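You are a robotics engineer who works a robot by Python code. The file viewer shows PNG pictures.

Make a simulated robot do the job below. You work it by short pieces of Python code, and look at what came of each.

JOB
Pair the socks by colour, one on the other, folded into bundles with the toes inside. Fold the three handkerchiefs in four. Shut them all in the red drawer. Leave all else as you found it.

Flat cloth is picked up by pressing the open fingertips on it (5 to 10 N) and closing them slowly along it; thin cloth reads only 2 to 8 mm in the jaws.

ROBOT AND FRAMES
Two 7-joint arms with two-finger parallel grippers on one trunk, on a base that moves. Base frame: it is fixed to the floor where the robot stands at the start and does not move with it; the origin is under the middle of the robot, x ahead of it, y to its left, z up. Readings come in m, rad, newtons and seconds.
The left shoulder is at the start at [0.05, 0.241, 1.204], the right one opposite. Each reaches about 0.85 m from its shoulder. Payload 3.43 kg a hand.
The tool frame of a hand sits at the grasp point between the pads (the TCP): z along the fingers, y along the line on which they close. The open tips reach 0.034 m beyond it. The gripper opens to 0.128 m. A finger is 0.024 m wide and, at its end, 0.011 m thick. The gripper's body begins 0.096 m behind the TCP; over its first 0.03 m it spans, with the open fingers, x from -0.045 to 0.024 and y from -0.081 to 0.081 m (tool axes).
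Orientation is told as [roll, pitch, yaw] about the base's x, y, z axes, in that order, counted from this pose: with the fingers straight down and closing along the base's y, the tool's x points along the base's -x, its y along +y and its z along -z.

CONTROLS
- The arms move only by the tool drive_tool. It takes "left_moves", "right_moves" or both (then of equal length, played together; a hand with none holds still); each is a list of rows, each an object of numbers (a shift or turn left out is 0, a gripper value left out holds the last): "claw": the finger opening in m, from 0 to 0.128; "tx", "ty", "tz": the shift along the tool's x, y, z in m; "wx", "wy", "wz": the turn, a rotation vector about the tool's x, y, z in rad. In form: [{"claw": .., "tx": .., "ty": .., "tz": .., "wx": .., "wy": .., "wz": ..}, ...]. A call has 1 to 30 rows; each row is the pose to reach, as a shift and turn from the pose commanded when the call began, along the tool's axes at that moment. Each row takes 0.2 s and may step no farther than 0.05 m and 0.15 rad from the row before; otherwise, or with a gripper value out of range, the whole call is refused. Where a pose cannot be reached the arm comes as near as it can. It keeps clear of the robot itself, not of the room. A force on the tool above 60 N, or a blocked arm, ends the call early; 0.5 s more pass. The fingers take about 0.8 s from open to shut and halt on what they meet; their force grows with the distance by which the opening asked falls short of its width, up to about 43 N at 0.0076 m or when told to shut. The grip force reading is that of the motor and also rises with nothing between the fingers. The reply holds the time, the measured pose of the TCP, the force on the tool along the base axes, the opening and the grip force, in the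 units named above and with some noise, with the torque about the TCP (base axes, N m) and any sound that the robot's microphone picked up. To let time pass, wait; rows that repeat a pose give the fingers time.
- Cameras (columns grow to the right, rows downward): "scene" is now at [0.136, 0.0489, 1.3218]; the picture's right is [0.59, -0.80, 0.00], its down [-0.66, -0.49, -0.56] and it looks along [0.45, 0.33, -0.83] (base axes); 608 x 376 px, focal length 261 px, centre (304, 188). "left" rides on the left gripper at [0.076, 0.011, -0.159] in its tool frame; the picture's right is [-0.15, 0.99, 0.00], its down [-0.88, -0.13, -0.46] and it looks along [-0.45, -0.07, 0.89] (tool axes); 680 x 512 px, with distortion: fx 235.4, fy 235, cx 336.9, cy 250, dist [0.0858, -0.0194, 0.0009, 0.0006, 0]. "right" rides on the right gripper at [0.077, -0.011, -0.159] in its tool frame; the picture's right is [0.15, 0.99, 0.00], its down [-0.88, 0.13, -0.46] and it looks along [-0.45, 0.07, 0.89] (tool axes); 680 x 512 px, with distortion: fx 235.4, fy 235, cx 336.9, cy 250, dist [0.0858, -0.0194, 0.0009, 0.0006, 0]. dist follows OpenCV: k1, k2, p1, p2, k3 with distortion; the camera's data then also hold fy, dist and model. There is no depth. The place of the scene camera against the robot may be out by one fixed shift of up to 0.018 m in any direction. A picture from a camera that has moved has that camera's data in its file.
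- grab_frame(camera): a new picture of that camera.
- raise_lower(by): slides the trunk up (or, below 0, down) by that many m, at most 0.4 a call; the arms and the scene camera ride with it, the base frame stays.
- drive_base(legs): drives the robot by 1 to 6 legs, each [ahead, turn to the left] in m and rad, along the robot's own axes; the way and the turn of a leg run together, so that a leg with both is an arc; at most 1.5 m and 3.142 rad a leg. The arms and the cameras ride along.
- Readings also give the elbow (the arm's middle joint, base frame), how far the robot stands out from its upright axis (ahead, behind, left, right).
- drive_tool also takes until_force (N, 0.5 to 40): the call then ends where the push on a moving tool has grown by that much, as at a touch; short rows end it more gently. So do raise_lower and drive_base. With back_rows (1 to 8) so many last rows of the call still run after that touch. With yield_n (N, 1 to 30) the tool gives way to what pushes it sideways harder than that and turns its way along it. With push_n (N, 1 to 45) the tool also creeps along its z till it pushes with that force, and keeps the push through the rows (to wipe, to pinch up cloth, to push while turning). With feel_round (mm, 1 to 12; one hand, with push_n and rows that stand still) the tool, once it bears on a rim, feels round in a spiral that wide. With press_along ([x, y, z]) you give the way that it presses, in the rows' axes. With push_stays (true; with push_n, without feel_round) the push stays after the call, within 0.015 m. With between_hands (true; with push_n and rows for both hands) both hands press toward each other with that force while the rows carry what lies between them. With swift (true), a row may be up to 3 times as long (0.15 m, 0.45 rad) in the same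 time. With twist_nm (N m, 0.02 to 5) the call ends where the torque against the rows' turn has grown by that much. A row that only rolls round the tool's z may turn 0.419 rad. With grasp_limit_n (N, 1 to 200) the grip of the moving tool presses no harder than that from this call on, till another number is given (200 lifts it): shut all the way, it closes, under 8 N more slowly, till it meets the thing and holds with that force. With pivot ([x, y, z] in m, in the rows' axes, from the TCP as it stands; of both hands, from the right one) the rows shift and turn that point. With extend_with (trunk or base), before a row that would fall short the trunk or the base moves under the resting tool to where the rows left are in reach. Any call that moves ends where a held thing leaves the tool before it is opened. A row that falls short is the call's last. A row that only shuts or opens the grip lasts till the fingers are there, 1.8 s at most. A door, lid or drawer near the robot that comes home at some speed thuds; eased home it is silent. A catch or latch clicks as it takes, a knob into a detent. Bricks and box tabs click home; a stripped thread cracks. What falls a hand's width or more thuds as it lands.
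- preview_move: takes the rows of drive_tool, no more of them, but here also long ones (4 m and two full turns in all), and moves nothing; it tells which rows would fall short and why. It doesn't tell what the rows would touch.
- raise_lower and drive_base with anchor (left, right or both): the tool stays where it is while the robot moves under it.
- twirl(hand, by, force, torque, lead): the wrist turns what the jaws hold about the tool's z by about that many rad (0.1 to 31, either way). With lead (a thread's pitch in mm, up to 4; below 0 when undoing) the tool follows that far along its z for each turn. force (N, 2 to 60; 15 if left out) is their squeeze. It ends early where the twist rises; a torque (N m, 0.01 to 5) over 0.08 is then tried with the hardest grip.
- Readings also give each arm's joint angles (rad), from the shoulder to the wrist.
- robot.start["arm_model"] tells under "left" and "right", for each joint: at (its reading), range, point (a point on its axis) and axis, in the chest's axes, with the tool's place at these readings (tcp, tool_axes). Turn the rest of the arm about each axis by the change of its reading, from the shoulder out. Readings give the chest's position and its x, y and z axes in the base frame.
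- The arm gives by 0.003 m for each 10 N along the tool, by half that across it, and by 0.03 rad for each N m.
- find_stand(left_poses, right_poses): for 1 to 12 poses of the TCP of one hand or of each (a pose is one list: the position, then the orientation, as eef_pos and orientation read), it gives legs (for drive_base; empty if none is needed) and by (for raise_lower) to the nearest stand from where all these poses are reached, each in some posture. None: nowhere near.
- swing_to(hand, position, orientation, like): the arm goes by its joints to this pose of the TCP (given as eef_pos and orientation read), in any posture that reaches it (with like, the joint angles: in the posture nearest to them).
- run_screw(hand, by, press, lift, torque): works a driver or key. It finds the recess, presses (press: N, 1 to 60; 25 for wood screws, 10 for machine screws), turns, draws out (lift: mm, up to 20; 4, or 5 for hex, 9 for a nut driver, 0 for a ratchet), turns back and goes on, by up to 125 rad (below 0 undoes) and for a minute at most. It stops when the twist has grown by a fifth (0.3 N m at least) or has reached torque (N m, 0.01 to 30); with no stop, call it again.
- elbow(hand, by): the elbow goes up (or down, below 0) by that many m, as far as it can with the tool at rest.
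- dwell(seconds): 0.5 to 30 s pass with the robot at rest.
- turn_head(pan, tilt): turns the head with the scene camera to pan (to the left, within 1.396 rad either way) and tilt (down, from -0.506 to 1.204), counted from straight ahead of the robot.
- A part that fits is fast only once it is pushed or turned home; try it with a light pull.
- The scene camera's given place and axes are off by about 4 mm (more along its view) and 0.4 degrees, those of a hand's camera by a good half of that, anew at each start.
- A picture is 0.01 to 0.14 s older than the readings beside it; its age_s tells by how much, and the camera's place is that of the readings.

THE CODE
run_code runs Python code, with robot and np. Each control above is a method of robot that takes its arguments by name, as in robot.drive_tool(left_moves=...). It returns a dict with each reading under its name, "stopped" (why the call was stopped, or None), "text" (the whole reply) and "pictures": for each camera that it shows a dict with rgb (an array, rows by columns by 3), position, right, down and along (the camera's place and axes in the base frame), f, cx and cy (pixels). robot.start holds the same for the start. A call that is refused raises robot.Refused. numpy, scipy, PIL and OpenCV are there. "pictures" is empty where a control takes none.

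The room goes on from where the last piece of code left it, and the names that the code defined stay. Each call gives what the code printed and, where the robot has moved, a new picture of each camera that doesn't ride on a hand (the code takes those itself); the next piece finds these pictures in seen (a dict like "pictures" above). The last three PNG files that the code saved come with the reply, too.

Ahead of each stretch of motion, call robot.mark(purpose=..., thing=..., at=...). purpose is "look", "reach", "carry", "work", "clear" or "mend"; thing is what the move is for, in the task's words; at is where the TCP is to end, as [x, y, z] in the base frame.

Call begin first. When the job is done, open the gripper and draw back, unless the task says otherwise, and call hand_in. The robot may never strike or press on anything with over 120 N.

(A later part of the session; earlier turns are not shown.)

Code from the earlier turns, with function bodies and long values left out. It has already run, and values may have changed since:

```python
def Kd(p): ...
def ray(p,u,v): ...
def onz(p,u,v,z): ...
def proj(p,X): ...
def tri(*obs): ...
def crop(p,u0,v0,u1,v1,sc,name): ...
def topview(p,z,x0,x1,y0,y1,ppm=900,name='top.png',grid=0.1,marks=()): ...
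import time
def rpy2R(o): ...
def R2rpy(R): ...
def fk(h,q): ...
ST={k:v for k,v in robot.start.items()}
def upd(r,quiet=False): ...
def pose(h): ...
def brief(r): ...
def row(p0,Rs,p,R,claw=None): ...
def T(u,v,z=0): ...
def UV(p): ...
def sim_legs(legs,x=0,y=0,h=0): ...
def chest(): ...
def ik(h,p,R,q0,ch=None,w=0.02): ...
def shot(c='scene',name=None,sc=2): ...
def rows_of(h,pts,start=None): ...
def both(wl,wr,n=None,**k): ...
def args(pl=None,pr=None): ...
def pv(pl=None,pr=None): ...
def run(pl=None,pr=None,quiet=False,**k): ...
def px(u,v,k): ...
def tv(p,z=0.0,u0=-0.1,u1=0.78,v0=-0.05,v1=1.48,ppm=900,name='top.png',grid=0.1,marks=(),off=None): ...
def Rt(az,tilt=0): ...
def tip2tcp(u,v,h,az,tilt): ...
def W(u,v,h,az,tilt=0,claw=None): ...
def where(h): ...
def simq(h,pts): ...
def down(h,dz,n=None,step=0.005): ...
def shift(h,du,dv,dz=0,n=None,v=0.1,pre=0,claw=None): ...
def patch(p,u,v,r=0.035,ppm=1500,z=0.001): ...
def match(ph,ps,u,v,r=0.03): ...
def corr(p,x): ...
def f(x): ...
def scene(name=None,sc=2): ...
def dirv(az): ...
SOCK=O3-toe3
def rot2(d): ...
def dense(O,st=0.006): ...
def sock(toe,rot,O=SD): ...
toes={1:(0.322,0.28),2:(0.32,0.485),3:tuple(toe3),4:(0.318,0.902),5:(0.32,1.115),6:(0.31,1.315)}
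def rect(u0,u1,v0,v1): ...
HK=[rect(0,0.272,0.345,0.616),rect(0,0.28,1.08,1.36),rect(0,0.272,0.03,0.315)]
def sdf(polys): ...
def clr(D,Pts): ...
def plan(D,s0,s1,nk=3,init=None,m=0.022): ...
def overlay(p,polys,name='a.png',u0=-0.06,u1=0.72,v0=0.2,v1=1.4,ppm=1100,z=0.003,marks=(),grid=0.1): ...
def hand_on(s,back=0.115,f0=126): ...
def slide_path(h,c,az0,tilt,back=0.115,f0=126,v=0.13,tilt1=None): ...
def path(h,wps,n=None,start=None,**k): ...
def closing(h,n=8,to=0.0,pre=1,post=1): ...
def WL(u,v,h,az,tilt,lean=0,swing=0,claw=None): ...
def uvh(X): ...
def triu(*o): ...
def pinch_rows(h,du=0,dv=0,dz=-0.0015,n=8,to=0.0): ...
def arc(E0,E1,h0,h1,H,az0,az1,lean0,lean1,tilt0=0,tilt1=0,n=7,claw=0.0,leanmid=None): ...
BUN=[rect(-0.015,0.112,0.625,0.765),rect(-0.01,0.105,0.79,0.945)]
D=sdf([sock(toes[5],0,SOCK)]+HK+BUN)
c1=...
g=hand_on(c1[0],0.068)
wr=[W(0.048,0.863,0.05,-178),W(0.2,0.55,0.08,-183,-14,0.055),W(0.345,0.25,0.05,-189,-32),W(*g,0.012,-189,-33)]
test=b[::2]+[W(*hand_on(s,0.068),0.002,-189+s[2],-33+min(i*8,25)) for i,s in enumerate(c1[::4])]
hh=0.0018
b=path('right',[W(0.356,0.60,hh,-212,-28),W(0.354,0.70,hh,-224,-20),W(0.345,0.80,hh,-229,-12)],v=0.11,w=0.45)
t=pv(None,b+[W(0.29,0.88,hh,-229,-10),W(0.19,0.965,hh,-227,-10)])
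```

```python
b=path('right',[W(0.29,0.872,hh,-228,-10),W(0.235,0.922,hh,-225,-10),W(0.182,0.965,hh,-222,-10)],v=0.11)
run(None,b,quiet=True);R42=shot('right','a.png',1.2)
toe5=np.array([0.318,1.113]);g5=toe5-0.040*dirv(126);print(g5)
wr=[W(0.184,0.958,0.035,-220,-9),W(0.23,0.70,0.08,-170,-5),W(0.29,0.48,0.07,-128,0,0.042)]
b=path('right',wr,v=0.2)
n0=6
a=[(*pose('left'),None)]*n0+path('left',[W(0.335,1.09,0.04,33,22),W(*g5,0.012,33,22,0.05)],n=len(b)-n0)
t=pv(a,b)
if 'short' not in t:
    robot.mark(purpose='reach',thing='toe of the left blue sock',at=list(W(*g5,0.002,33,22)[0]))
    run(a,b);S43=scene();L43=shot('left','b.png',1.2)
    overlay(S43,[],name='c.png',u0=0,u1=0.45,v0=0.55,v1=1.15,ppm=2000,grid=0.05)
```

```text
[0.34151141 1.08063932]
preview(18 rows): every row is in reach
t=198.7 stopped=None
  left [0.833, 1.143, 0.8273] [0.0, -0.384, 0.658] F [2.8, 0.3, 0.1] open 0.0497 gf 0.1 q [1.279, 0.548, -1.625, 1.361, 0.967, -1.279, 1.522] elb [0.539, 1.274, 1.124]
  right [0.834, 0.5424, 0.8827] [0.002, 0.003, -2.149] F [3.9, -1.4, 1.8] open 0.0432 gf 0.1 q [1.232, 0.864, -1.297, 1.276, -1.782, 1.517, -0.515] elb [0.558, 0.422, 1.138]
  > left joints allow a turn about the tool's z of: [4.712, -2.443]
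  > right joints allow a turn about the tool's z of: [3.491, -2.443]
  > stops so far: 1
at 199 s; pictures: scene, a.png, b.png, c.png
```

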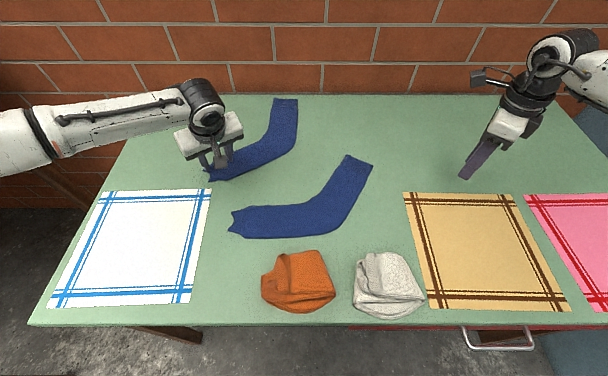

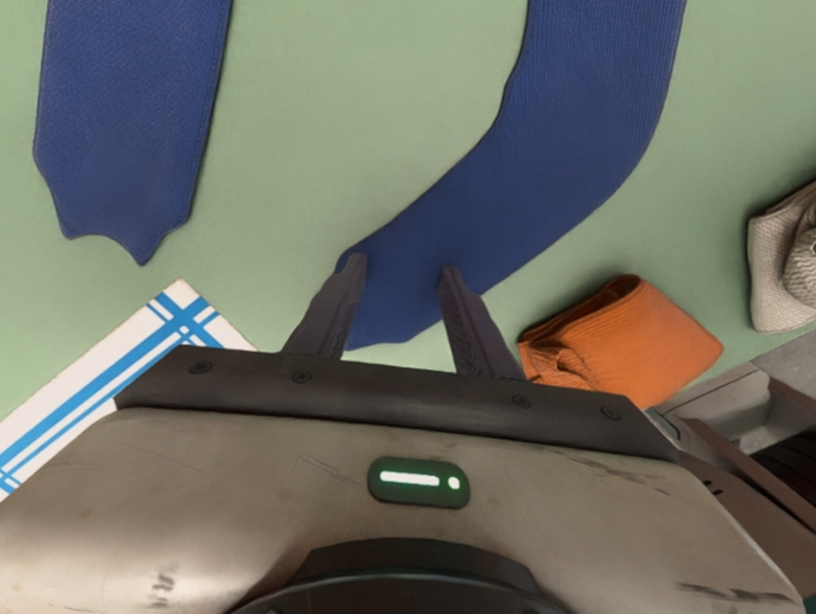

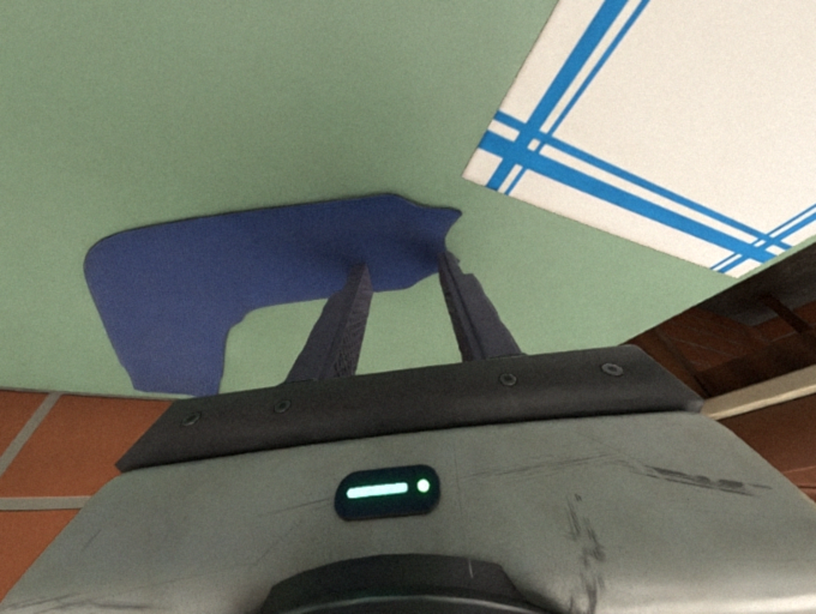

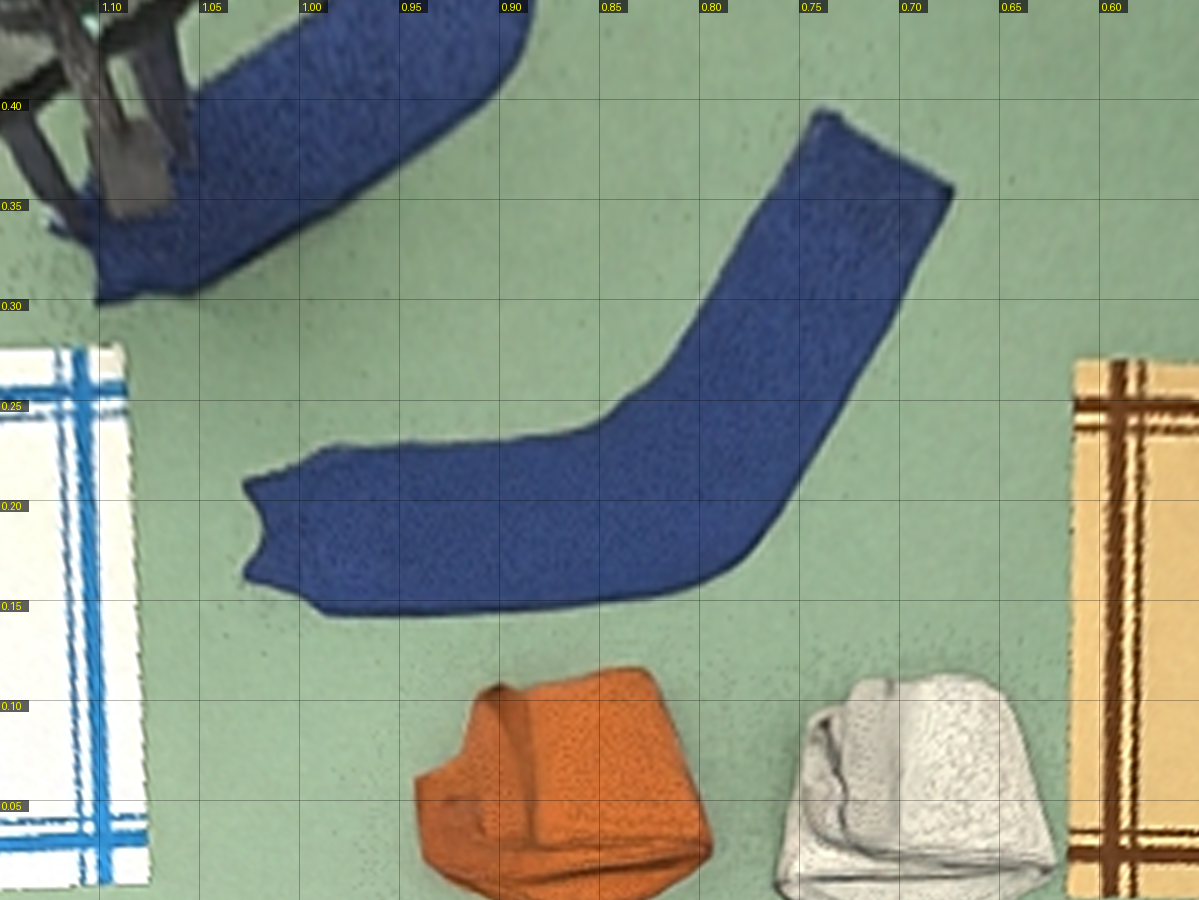

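```python
run(down('left',0.014,n=4),None,until_force=6,quiet=True);print(where('left'))
d=-0.01*dirv(123)
run(pinch_rows('left',d[0],d[1],dz=-0.0018,n=7));print(where('left'))
L44=shot('left');crop(L44,180,100,480,300,3,'c.png')
wl=[WL(0.362,1.055,0.06,33,22,8),WL(0.41,1.0,0.20,28,22,30,4),WL(0.43,0.96,0.32,16,22,45,8),WL(0.42,0.90,0.385,4,22,45,10),WL(0.39,0.76,0.38,-8,22,48,10),WL(0.368,0.688,0.352,-14,22,48,10)]
a=path('left',wl,v=0.14,claw0=0)
t=pv(a)
if 'short' not in t and 0.002<ST['left_opening']<0.006:
    robot.mark(purpose='carry',thing='left blue sock, onto its mate',at=list(WL(0.185,0.97,0.01,-3,22)[0]))
    run(a);time.sleep(2);S45=scene();L45=shot('left');crop(S45,300,0,460,220,5,'a.png');crop(L45,300,70,560,240,4,'b.png')
```

```text
[0.342  1.0808 0.0027]
t=202.5 stopped=None
  left [0.8393, 1.1357, 0.8179] [0.0, -0.38, 0.661] F [1.1, 0.8, 5.2] open 0.0032 gf 42.7 q [1.258, 0.506, -1.614, 1.302, 0.96, -1.269, 1.511] elb [0.544, 1.262, 1.117]
  right [0.8337, 0.5426, 0.8826] [0.003, 0.002, -2.15] F [3.5, -1.7, 2.7] open 0.0432 gf 0.1 q [1.232, 0.864, -1.299, 1.278, -1.784, 1.517, -0.513] elb [0.558, 0.422, 1.138]
  > left joints allow a turn about the tool's z of: [4.712, -2.443]
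  > stops so far: 1
[0.347  1.0727 0.0026]
preview(25 rows): every row is in reach
t=207.9 stopped=None
  left [0.8976, 0.78, 1.1529] [-0.822, -0.087, 0.124] F [-0.9, -0.9, 1.2] open 0.0032 gf 42.9 q [1.648, -0.154, -1.063, 0.461, 1.78, -1.309, 0.576] elb [0.597, 1.069, 1.237]
  right [0.834, 0.5427, 0.8825] [0.003, 0.002, -2.15] F [3.8, 0.6, 3.7] open 0.0432 gf 0.1 q [1.234, 0.864, -1.297, 1.278, -1.784, 1.518, -0.511] elb [0.558, 0.422, 1.138]
  > left joints allow a turn about the tool's z of: [3.491, -2.443]
  > stops so far: 1
at 210 s; pictures: scene, c.png, a.png, b.png
```

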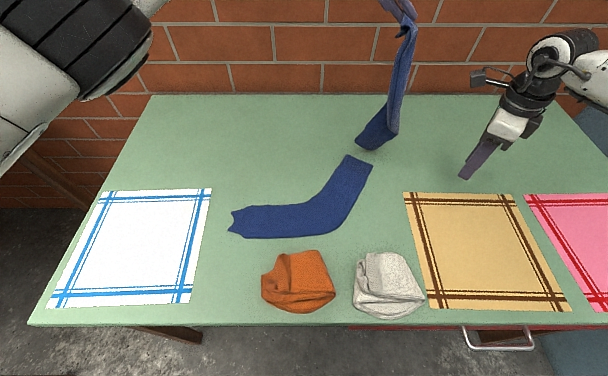

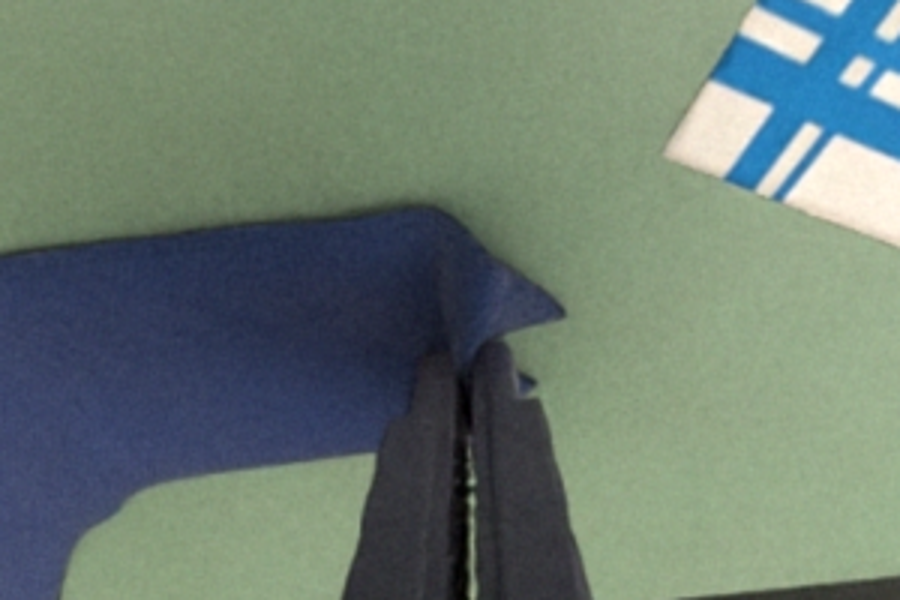

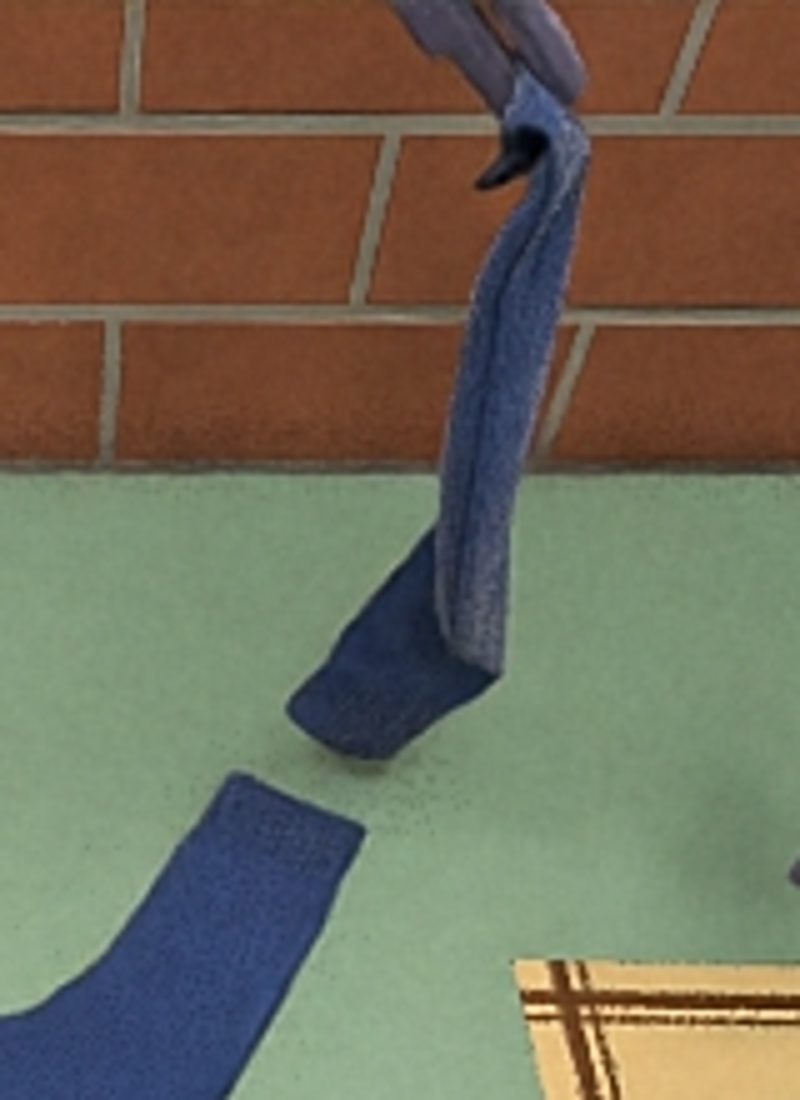

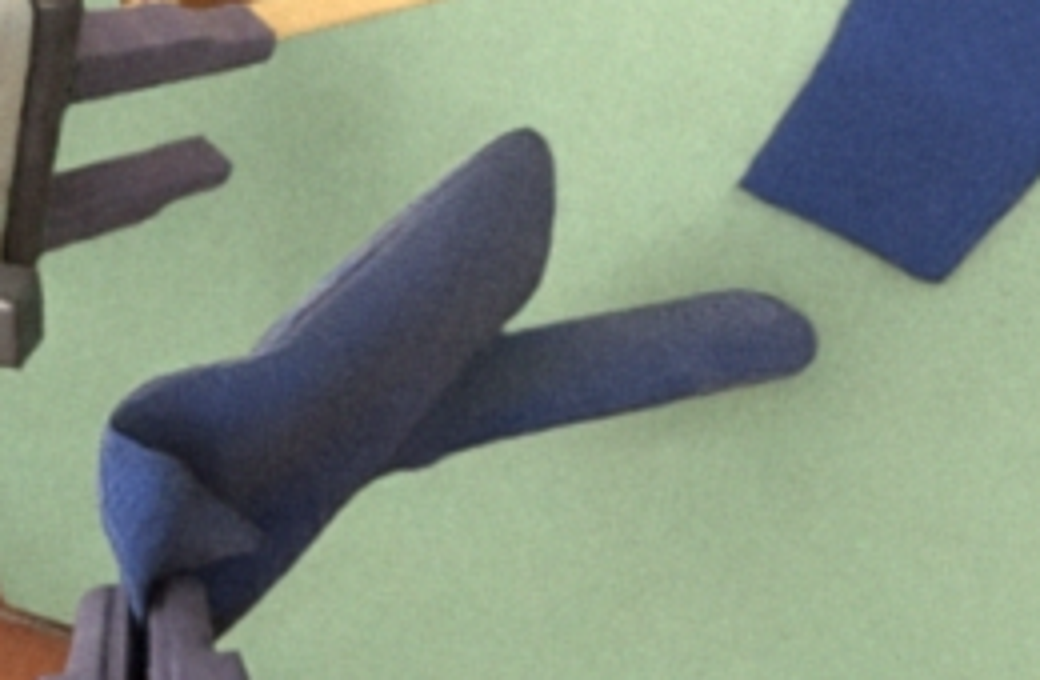

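```python
wl=[WL(0.358,0.695,0.322,-14,22,47,10),WL(0.318,0.722,0.297,-13,22,45,9),WL(0.281,0.75,0.264,-12,22,41,8),WL(0.243,0.787,0.217,-10,22,35,7),WL(0.208,0.831,0.160,-7,22,27,4),WL(0.184,0.875,0.122,-4,22,20,3),WL(0.178,0.923,0.077,-2,22,10,1),WL(0.181,0.965,0.03,-1,22,0,0)]
a=path('left',wl,v=0.10,claw0=0);print(len(a))
t=pv(a)
BOT3=np.array([(0.395,0.739),(0.355,0.673),(0.17,0.778),(0.154,0.82),(0.143,0.987),(0.162,1.028),(0.185,1.018),(0.208,1.028),(0.227,0.985),(0.237,0.853),(0.262,0.82)])
if 'short' not in t:
    run(a);S46=scene();L46=shot('left','b.png',1.5)
    overlay(S46,[BOT3],name='c.png',u0=0,u1=0.45,v0=0.55,v1=1.15,ppm=2000,grid=0.05,z=0.005)
```

```text
26
preview(26 rows): every row is in reach
t=217.3 stopped=None
  left [0.6843, 1.018, 0.8445] [-0.002, -0.388, 0.059] F [1.5, -1.7, 0.0] open 0.0032 gf 43.1 q [1.239, 0.646, -1.698, 2.056, 0.787, -1.37, 1.499] elb [0.518, 1.298, 1.118]
  right [0.834, 0.5425, 0.8824] [0.003, 0.002, -2.15] F [3.7, 0.0, 4.1] open 0.0432 gf 0.1 q [1.232, 0.864, -1.299, 1.278, -1.784, 1.517, -0.513] elb [0.558, 0.422, 1.138]
  > left joints allow a turn about the tool's z of: [5.061, -2.618]
  > stops so far: 1
at 217 s; pictures: scene, b.png, c.png
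```

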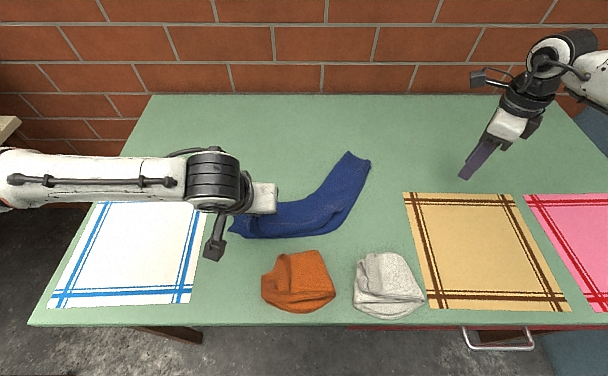

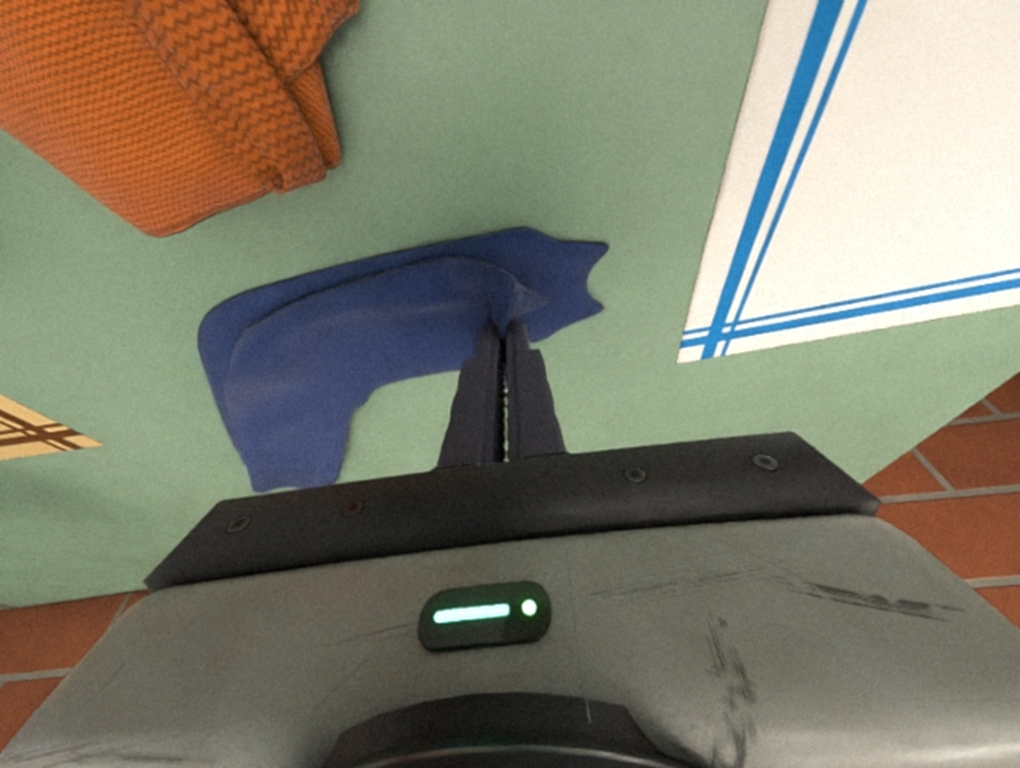

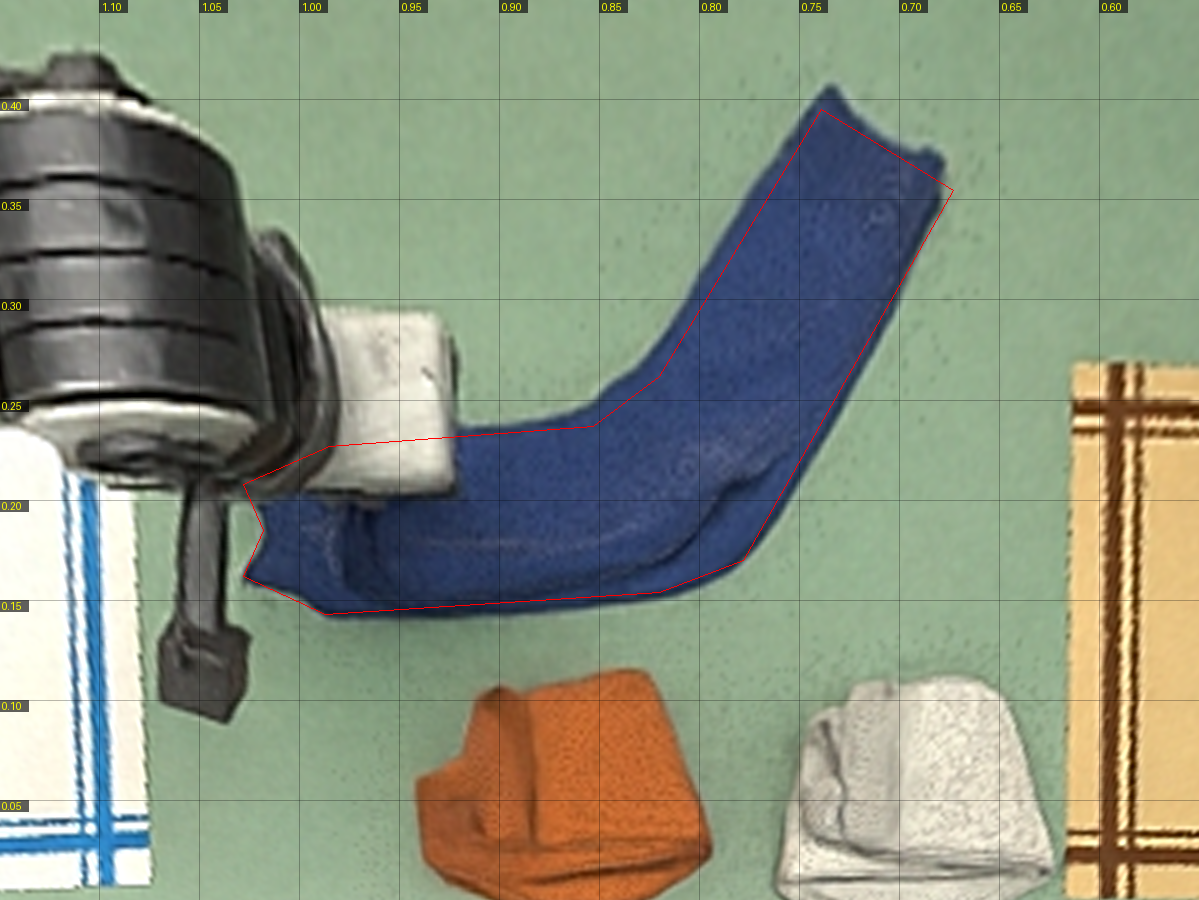

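```python
a=path('left',[WL(0.181,0.970,0.011,-1,20)],n=4)
a+=path('left',[WL(0.184,0.986,0.014,2,0,3.5,claw=0.061)],n=7,start=a[-1][:2],claw0=0.003)
run(a,quiet=True);L47=shot('left','a.png',1.2)
robot.mark(purpose='reach',thing='both toes of the blue pair',at=list(WL(0.184,0.986,0.004,2,0,3.5)[0]))
run(down('left',0.016,n=5),None,until_force=6,quiet=True);print(where('left'))
run(pinch_rows('left',0.0,-0.015));print(where('left'))
L48=shot('left');crop(L48,180,100,480,300,4,'b.png');S48=scene()
overlay(S48,[BOT3],name='c.png',u0=0,u1=0.45,v0=0.55,v1=1.15,ppm=2000,grid=0.05,z=0.005)
```

```text
[0.1837 0.9859 0.0039]
t=223.8 stopped=None
  left [0.687, 1.0252, 0.8174] [-0.065, -0.002, 0.119] F [-0.2, 2.0, 6.3] open 0.0079 gf 6.8 q [1.225, 0.604, -1.607, 1.719, 1.276, -1.326, 1.175] elb [0.525, 1.287, 1.114]
  right [0.8337, 0.5426, 0.8826] [0.003, 0.002, -2.15] F [3.8, -0.4, 3.5] open 0.0432 gf 0.0 q [1.232, 0.864, -1.299, 1.278, -1.784, 1.515, -0.513] elb [0.558, 0.422, 1.138]
  > left joints allow a turn about the tool's z of: [4.189, -1.92]
  > stops so far: 1
[0.1833 0.9711 0.0035]
at 224 s; pictures: scene, a.png, b.png, c.png
```

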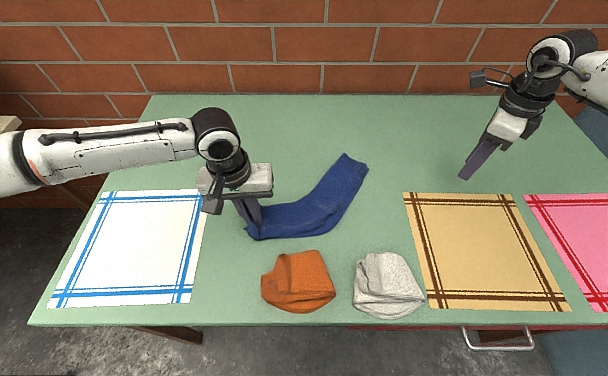

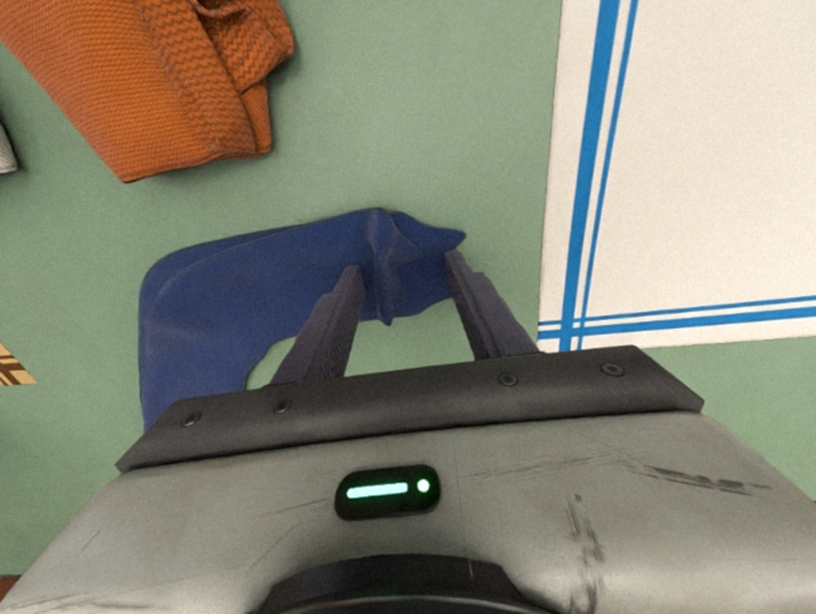

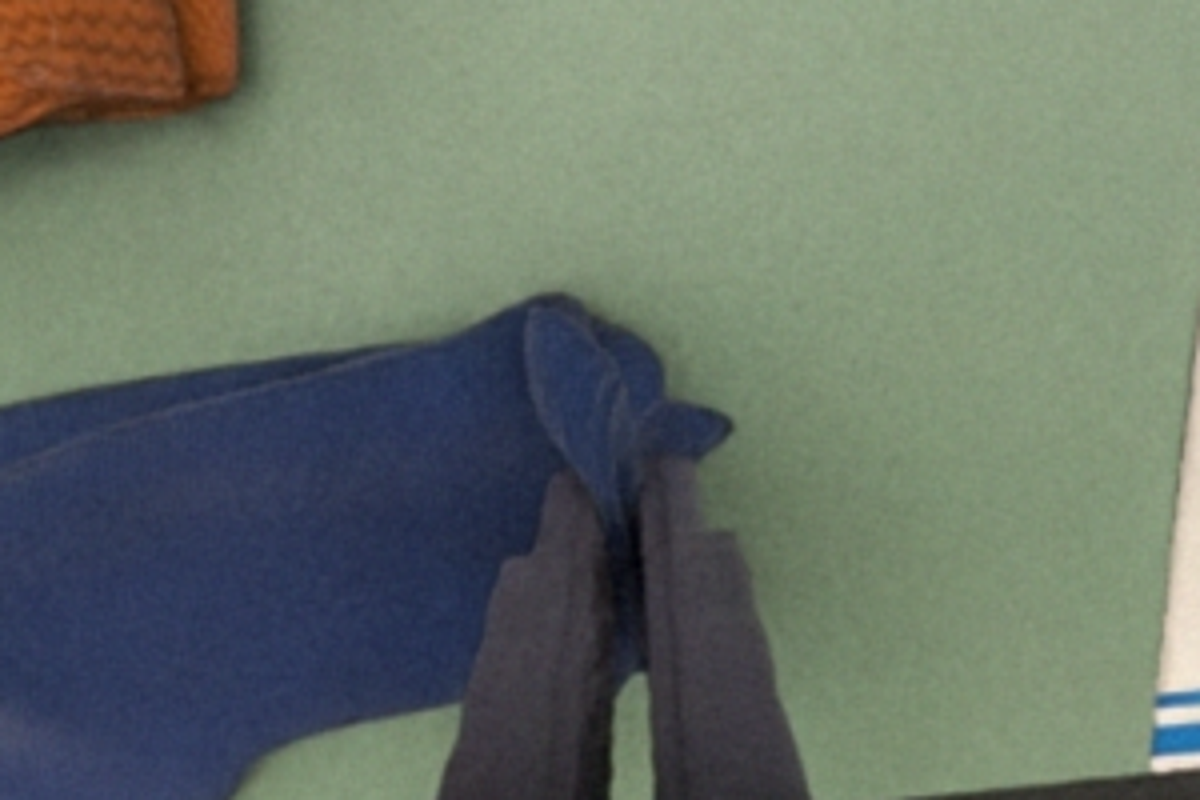

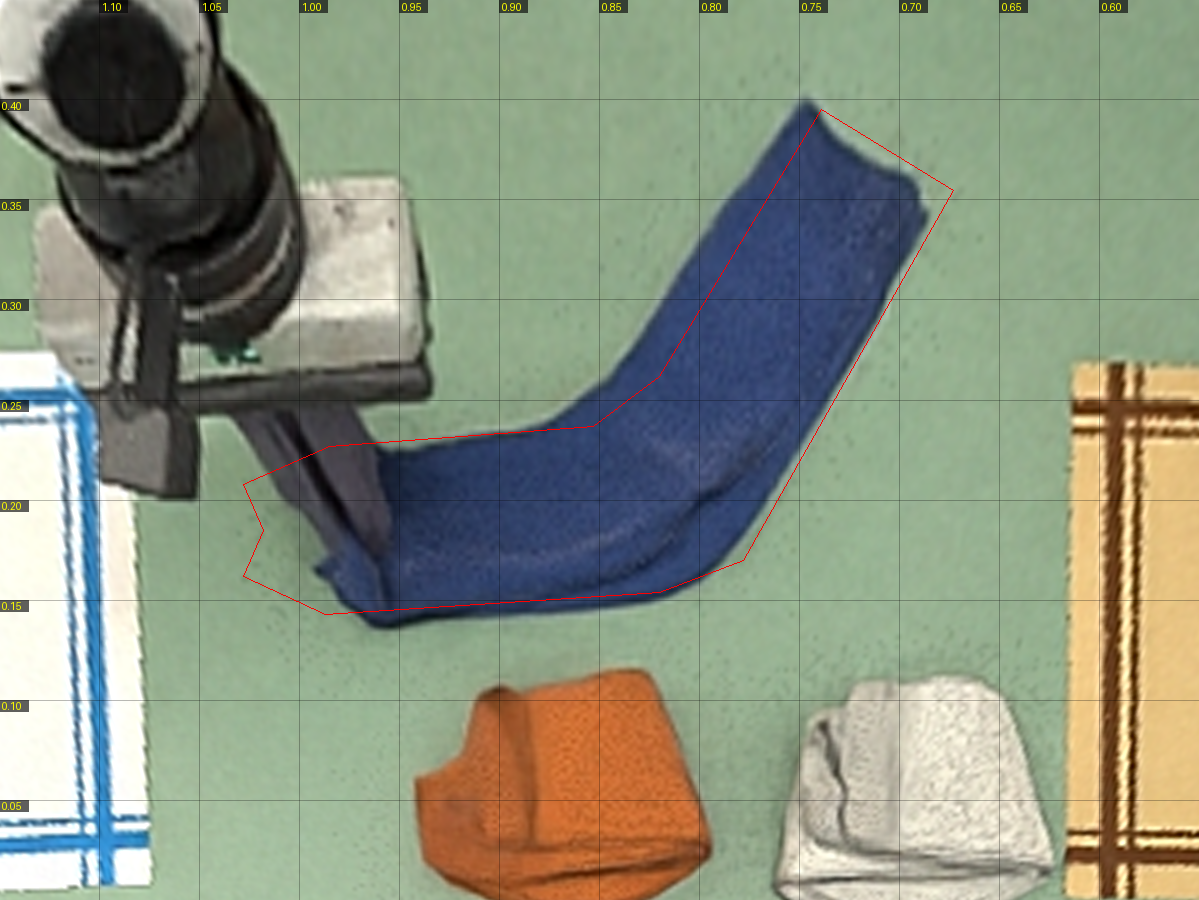

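```python
wl=arc((0.183,0.971),(0.237,0.818),0.004,0.018,0.064,2,24,3.5,-16,tilt1=12,leanmid=5)
a=[(*pose('left'),0.0)]+path('left',wl,v=0.1,claw0=0)
t=pv(a+[WL(0.24,0.812,0.065,24,12,-12)])
if 'short' not in t:
    robot.mark(purpose='work',thing='fold the toes of the blue pair inward',at=list(wl[-1][0]))
    run(a);L49=shot('left');crop(L49,150,50,530,320,3,'b.png');S49=scene();crop(S49,200,130,430,290,5,'c.png')
```

```text
preview(16 rows): every row is in reach
t=227.5 stopped=None
  left [0.7602, 0.8671, 0.8295] [0.288, -0.199, 0.443] F [0.8, 0.3, 2.2] open 0.0076 gf 5.6 q [1.283, -0.29, -1.695, 0.777, 1.18, -1.618, 1.504] elb [0.577, 1.024, 1.121]
  right [0.834, 0.5428, 0.8826] [0.003, 0.002, -2.15] F [4.4, -0.2, 2.6] open 0.0432 gf 0.0 q [1.23, 0.864, -1.299, 1.276, -1.785, 1.513, -0.513] elb [0.558, 0.422, 1.139]
  > left joints allow a turn about the tool's z of: [2.967, -1.396]
  > stops so far: 1
at 228 s; pictures: scene, b.png, c.png
```

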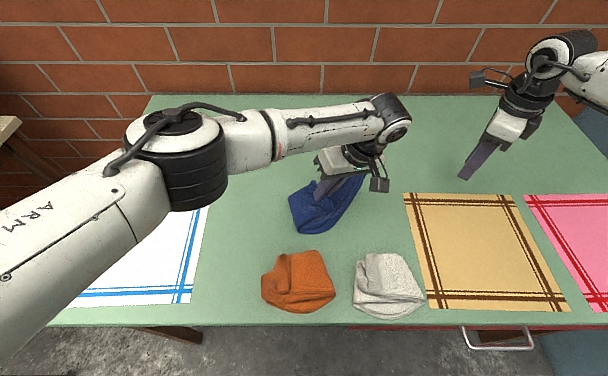

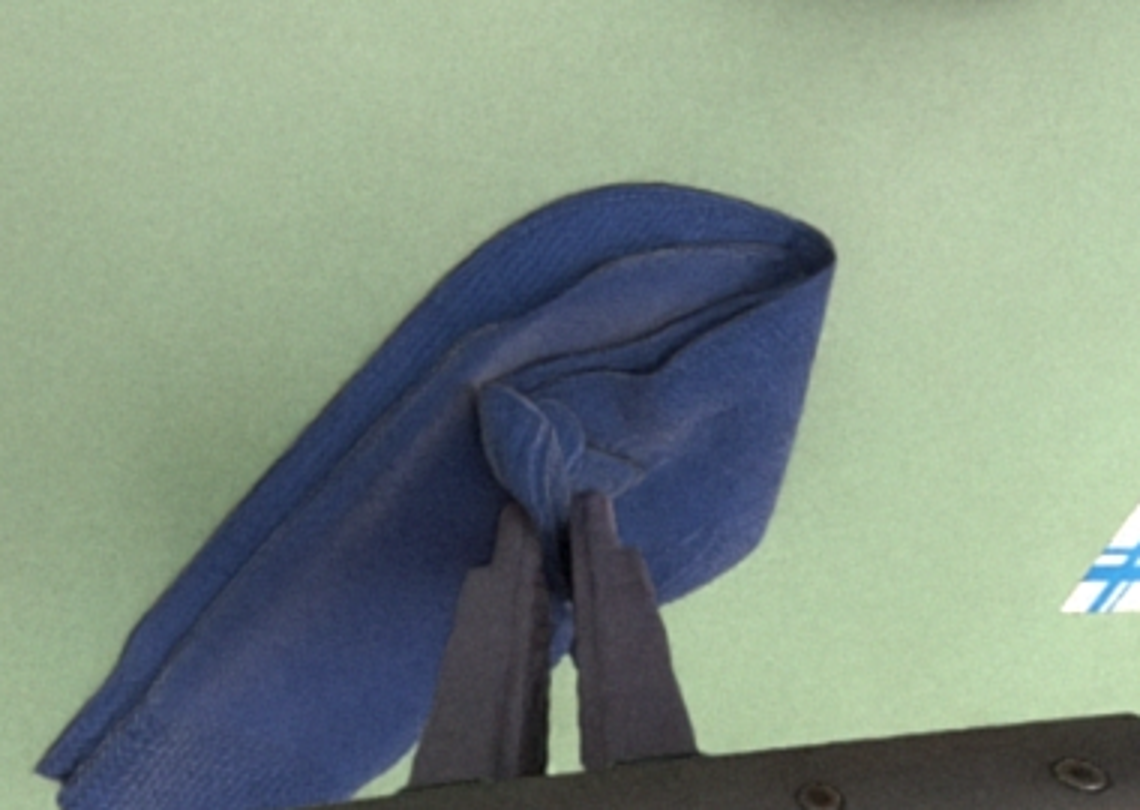

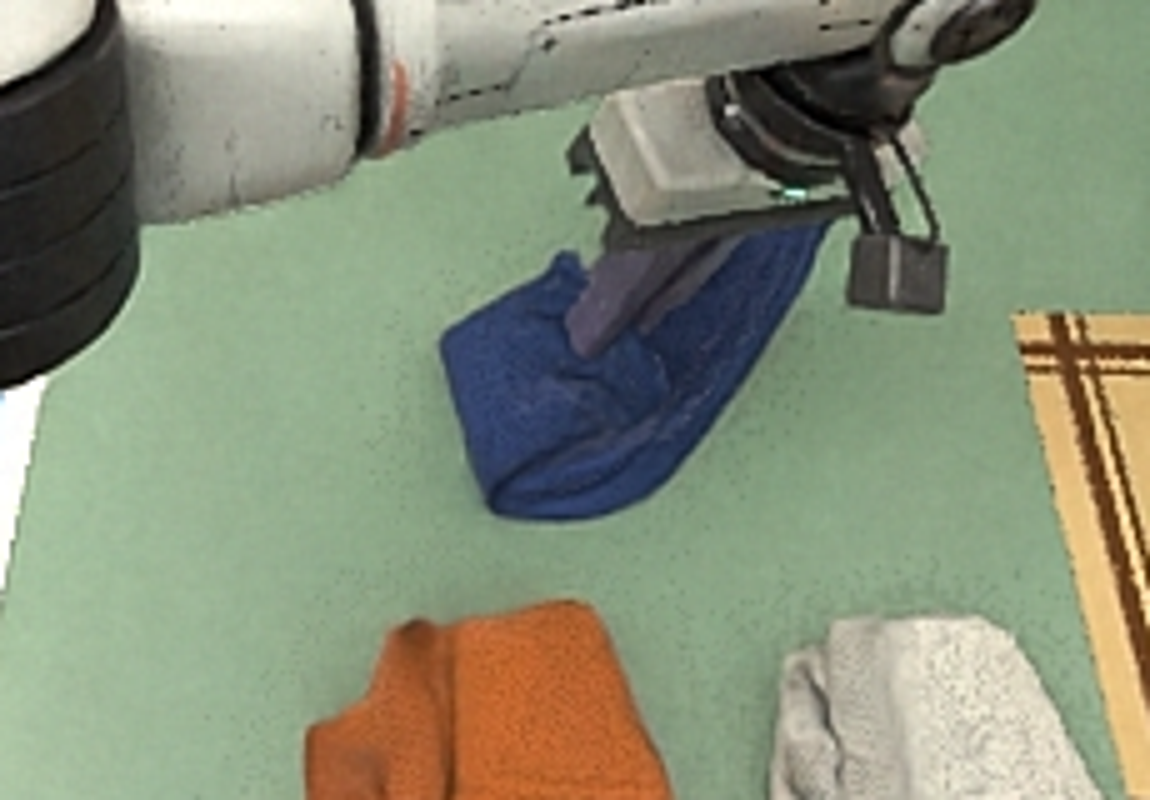

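```python
robot.mark(purpose='clear',thing='toes of the blue pair',at=list(W(0.2,1.17,0.07,40,5)[0]))
a=path('left',[WL(0.230,0.813,0.018,24,12,-16,claw=0.0)],n=2,ease=False,claw0=0)
a+=path('left',[WL(0.230,0.812,0.019,24,12,-16,claw=0.03)],n=4,ease=False,start=a[-1][:2],claw0=0.005)
a+=path('left',[WL(0.232,0.810,0.065,24,12,-12),WL(0.22,0.99,0.09,35,8,-4),WL(0.19,1.19,0.07,50,0,0,claw=0.09)],start=a[-1][:2],claw0=0.03,v=0.18)
gc=np.array([0.368,0.72])+0.026*dirv(150)
n0=11
b=[(*pose('right'),None)]*n0+path('right',[W(0.325,0.62,0.06,-122,0),W(*gc,0.03,-120,0,0.042)],n=len(a)-n0)
while len(a)<len(b): a.append(a[-1])
t=pv(a,b)
if 'short' not in t:
    run(a,b);S50=scene();R50=shot('right');crop(R50,100,80,480,320,3,'c.png')
    overlay(S50,[BOT3],name='a.png',u0=0.05,u1=0.45,v0=0.55,v1=1.15,ppm=2000,grid=0.05,z=0.008)
    overlay(R50,[BOT3],name='b.png',u0=0.12,u1=0.44,v0=0.62,v1=0.95,ppm=3000,grid=0.05,z=0.005,marks=[where('right')])
```

```text
preview(21 rows): every row is in reach
t=233.0 stopped=None
  left [0.6761, 1.2416, 0.8852] [0.004, -0.002, 0.953] F [1.1, -1.1, 0.8] open 0.0907 gf 0.0 q [1.271, 1.103, -1.452, 1.768, 1.408, -1.456, 1.529] elb [0.416, 1.386, 1.16]
  right [0.8682, 0.7992, 0.8438] [0.002, -0.003, -2.009] F [2.3, -0.6, -0.6] open 0.0432 gf 0.0 q [1.274, 0.175, -1.386, 0.813, -1.876, 1.468, -0.414] elb [0.632, 0.618, 1.117]
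  > left joints allow a turn about the tool's z of: [4.538, -1.396]
  > right joints allow a turn about the tool's z of: [3.491, -2.618]
  > stops so far: 1
at 233 s; pictures: scene, c.png, a.png, b.png
```

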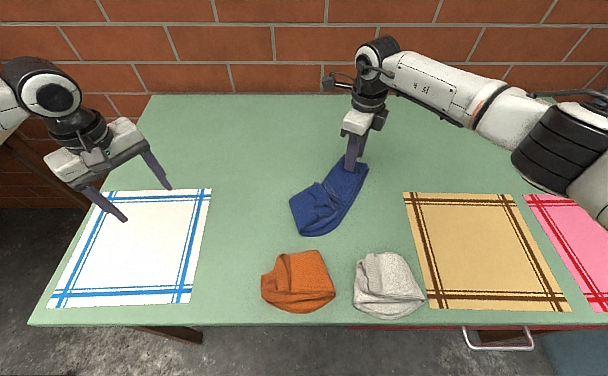

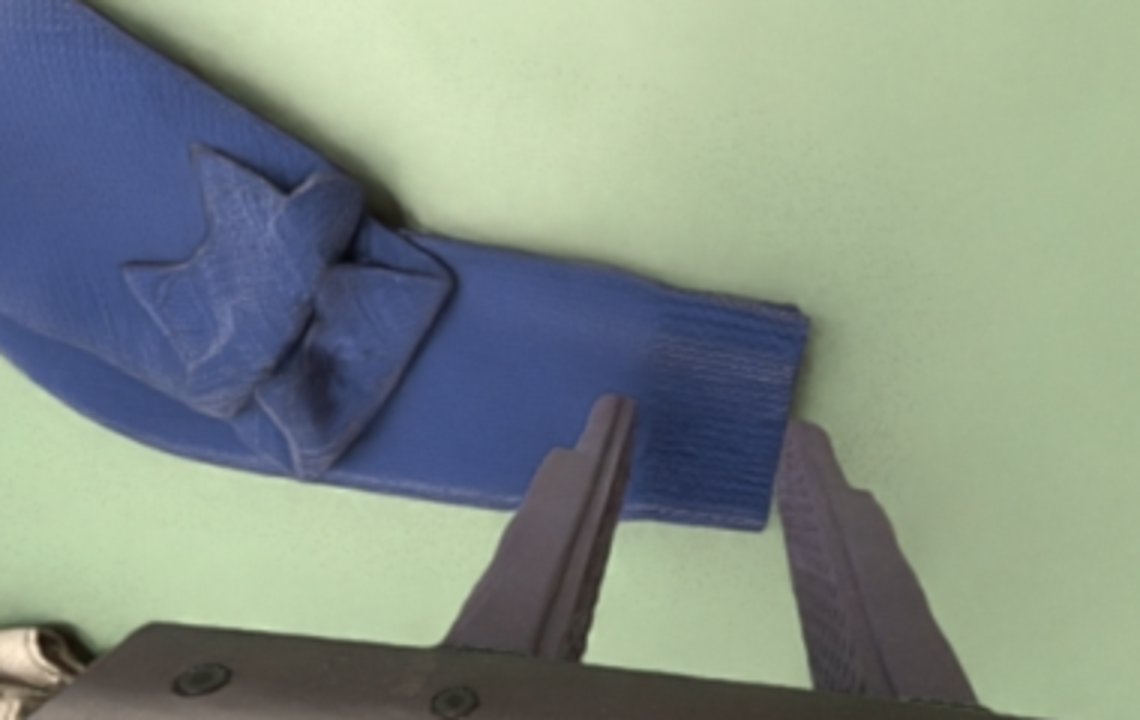

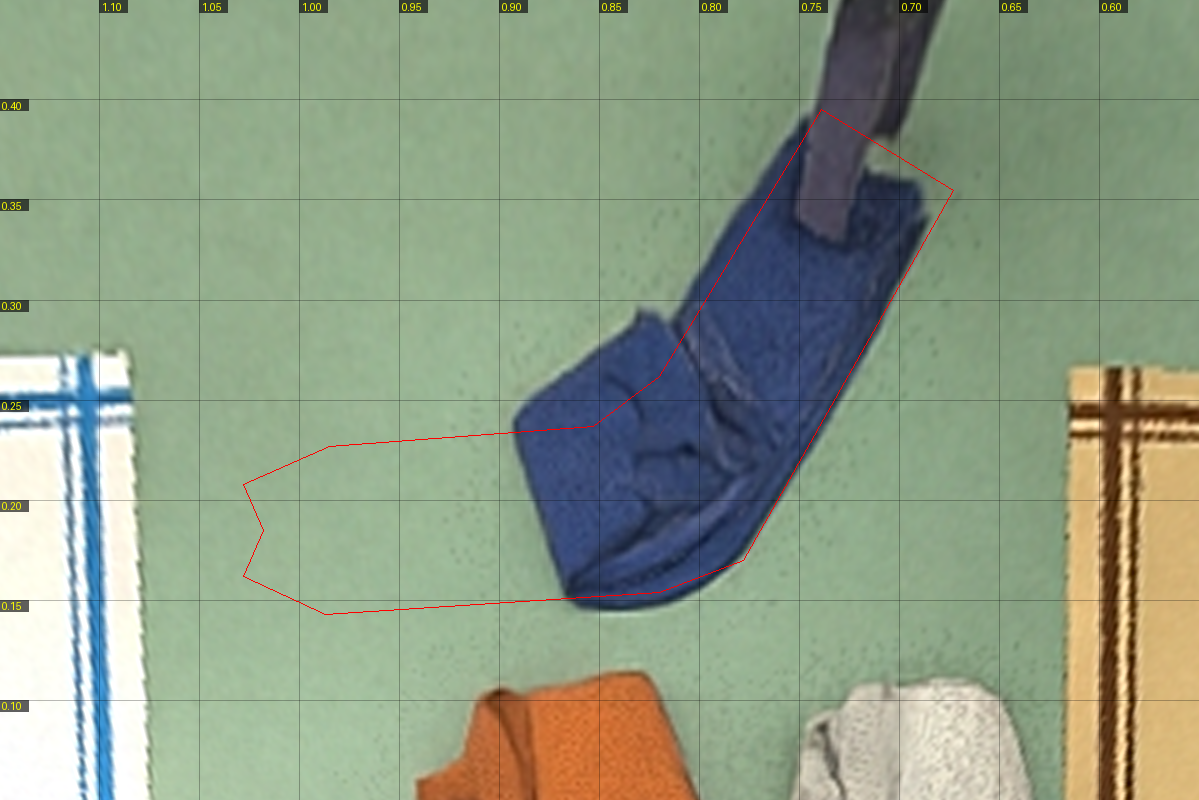

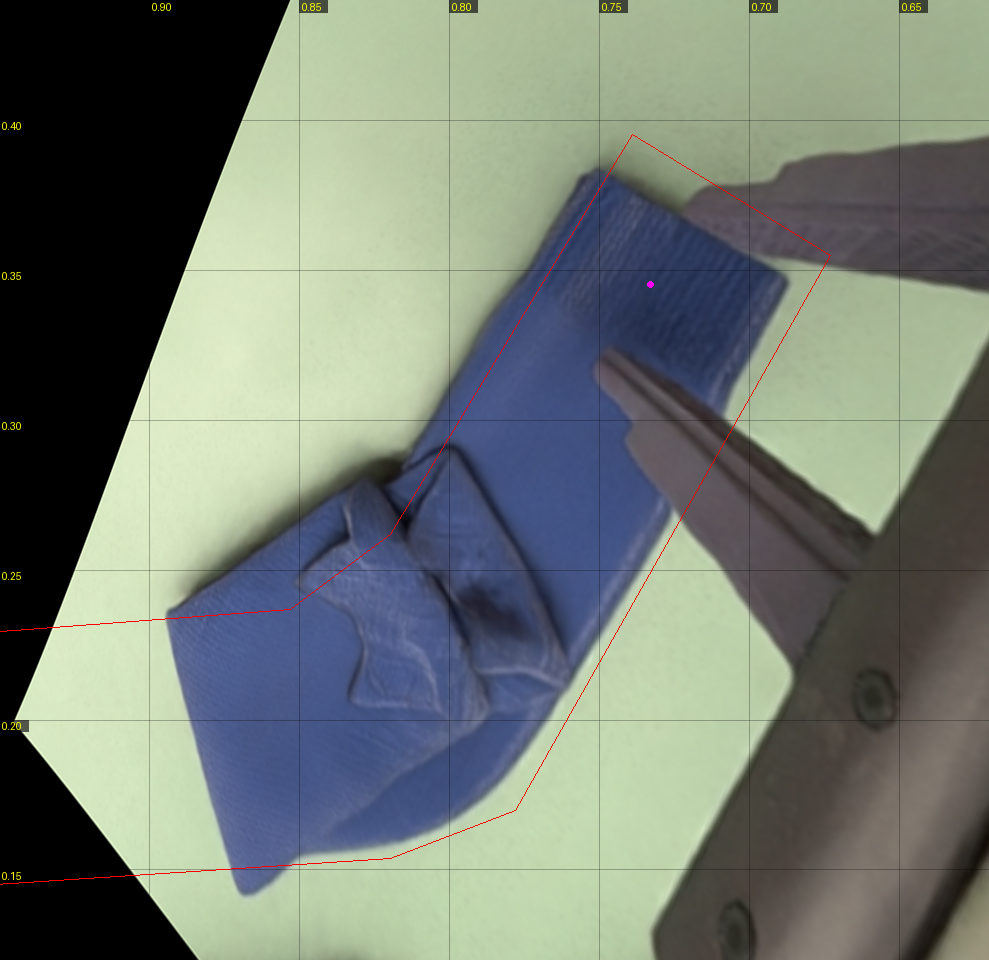

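```python
gc=np.array([0.365,0.719])+0.028*dirv(150)
robot.mark(purpose='reach',thing='both cuffs of the blue pair',at=list(WL(*gc,0.004,-120,0,2)[0]))
run(None,path('right',[WL(*gc,0.013,-120,0,2,claw=0.043)],n=4),quiet=True)
run(None,down('right',0.016,n=5),until_force=6,quiet=True);print(where('right'))
d=0.014*dirv(150)
run(None,pinch_rows('right',d[0],d[1],dz=-0.002,n=7));print(where('right'))
R51=shot('right');crop(R51,180,100,480,300,4,'b.png');S51=scene();crop(S51,240,120,430,280,5,'c.png')
```

```text
[0.3414 0.7332 0.0054]
t=237.8 stopped=None
  left [0.6761, 1.2414, 0.8853] [0.004, -0.002, 0.953] F [1.4, -0.8, 0.8] open 0.0907 gf 0.1 q [1.271, 1.103, -1.452, 1.768, 1.408, -1.456, 1.531] elb [0.417, 1.386, 1.16]
  right [0.8533, 0.8047, 0.8184] [-0.033, 0.003, -2.012] F [4.9, 0.7, 4.7] open 0.0058 gf 8.0 q [1.227, 0.176, -1.389, 0.824, -1.866, 1.436, -0.403] elb [0.627, 0.617, 1.104]
  > right joints allow a turn about the tool's z of: [3.491, -2.618]
  > stops so far: 1
[0.3297 0.7402 0.0044]
at 238 s; pictures: scene, b.png, c.png
```

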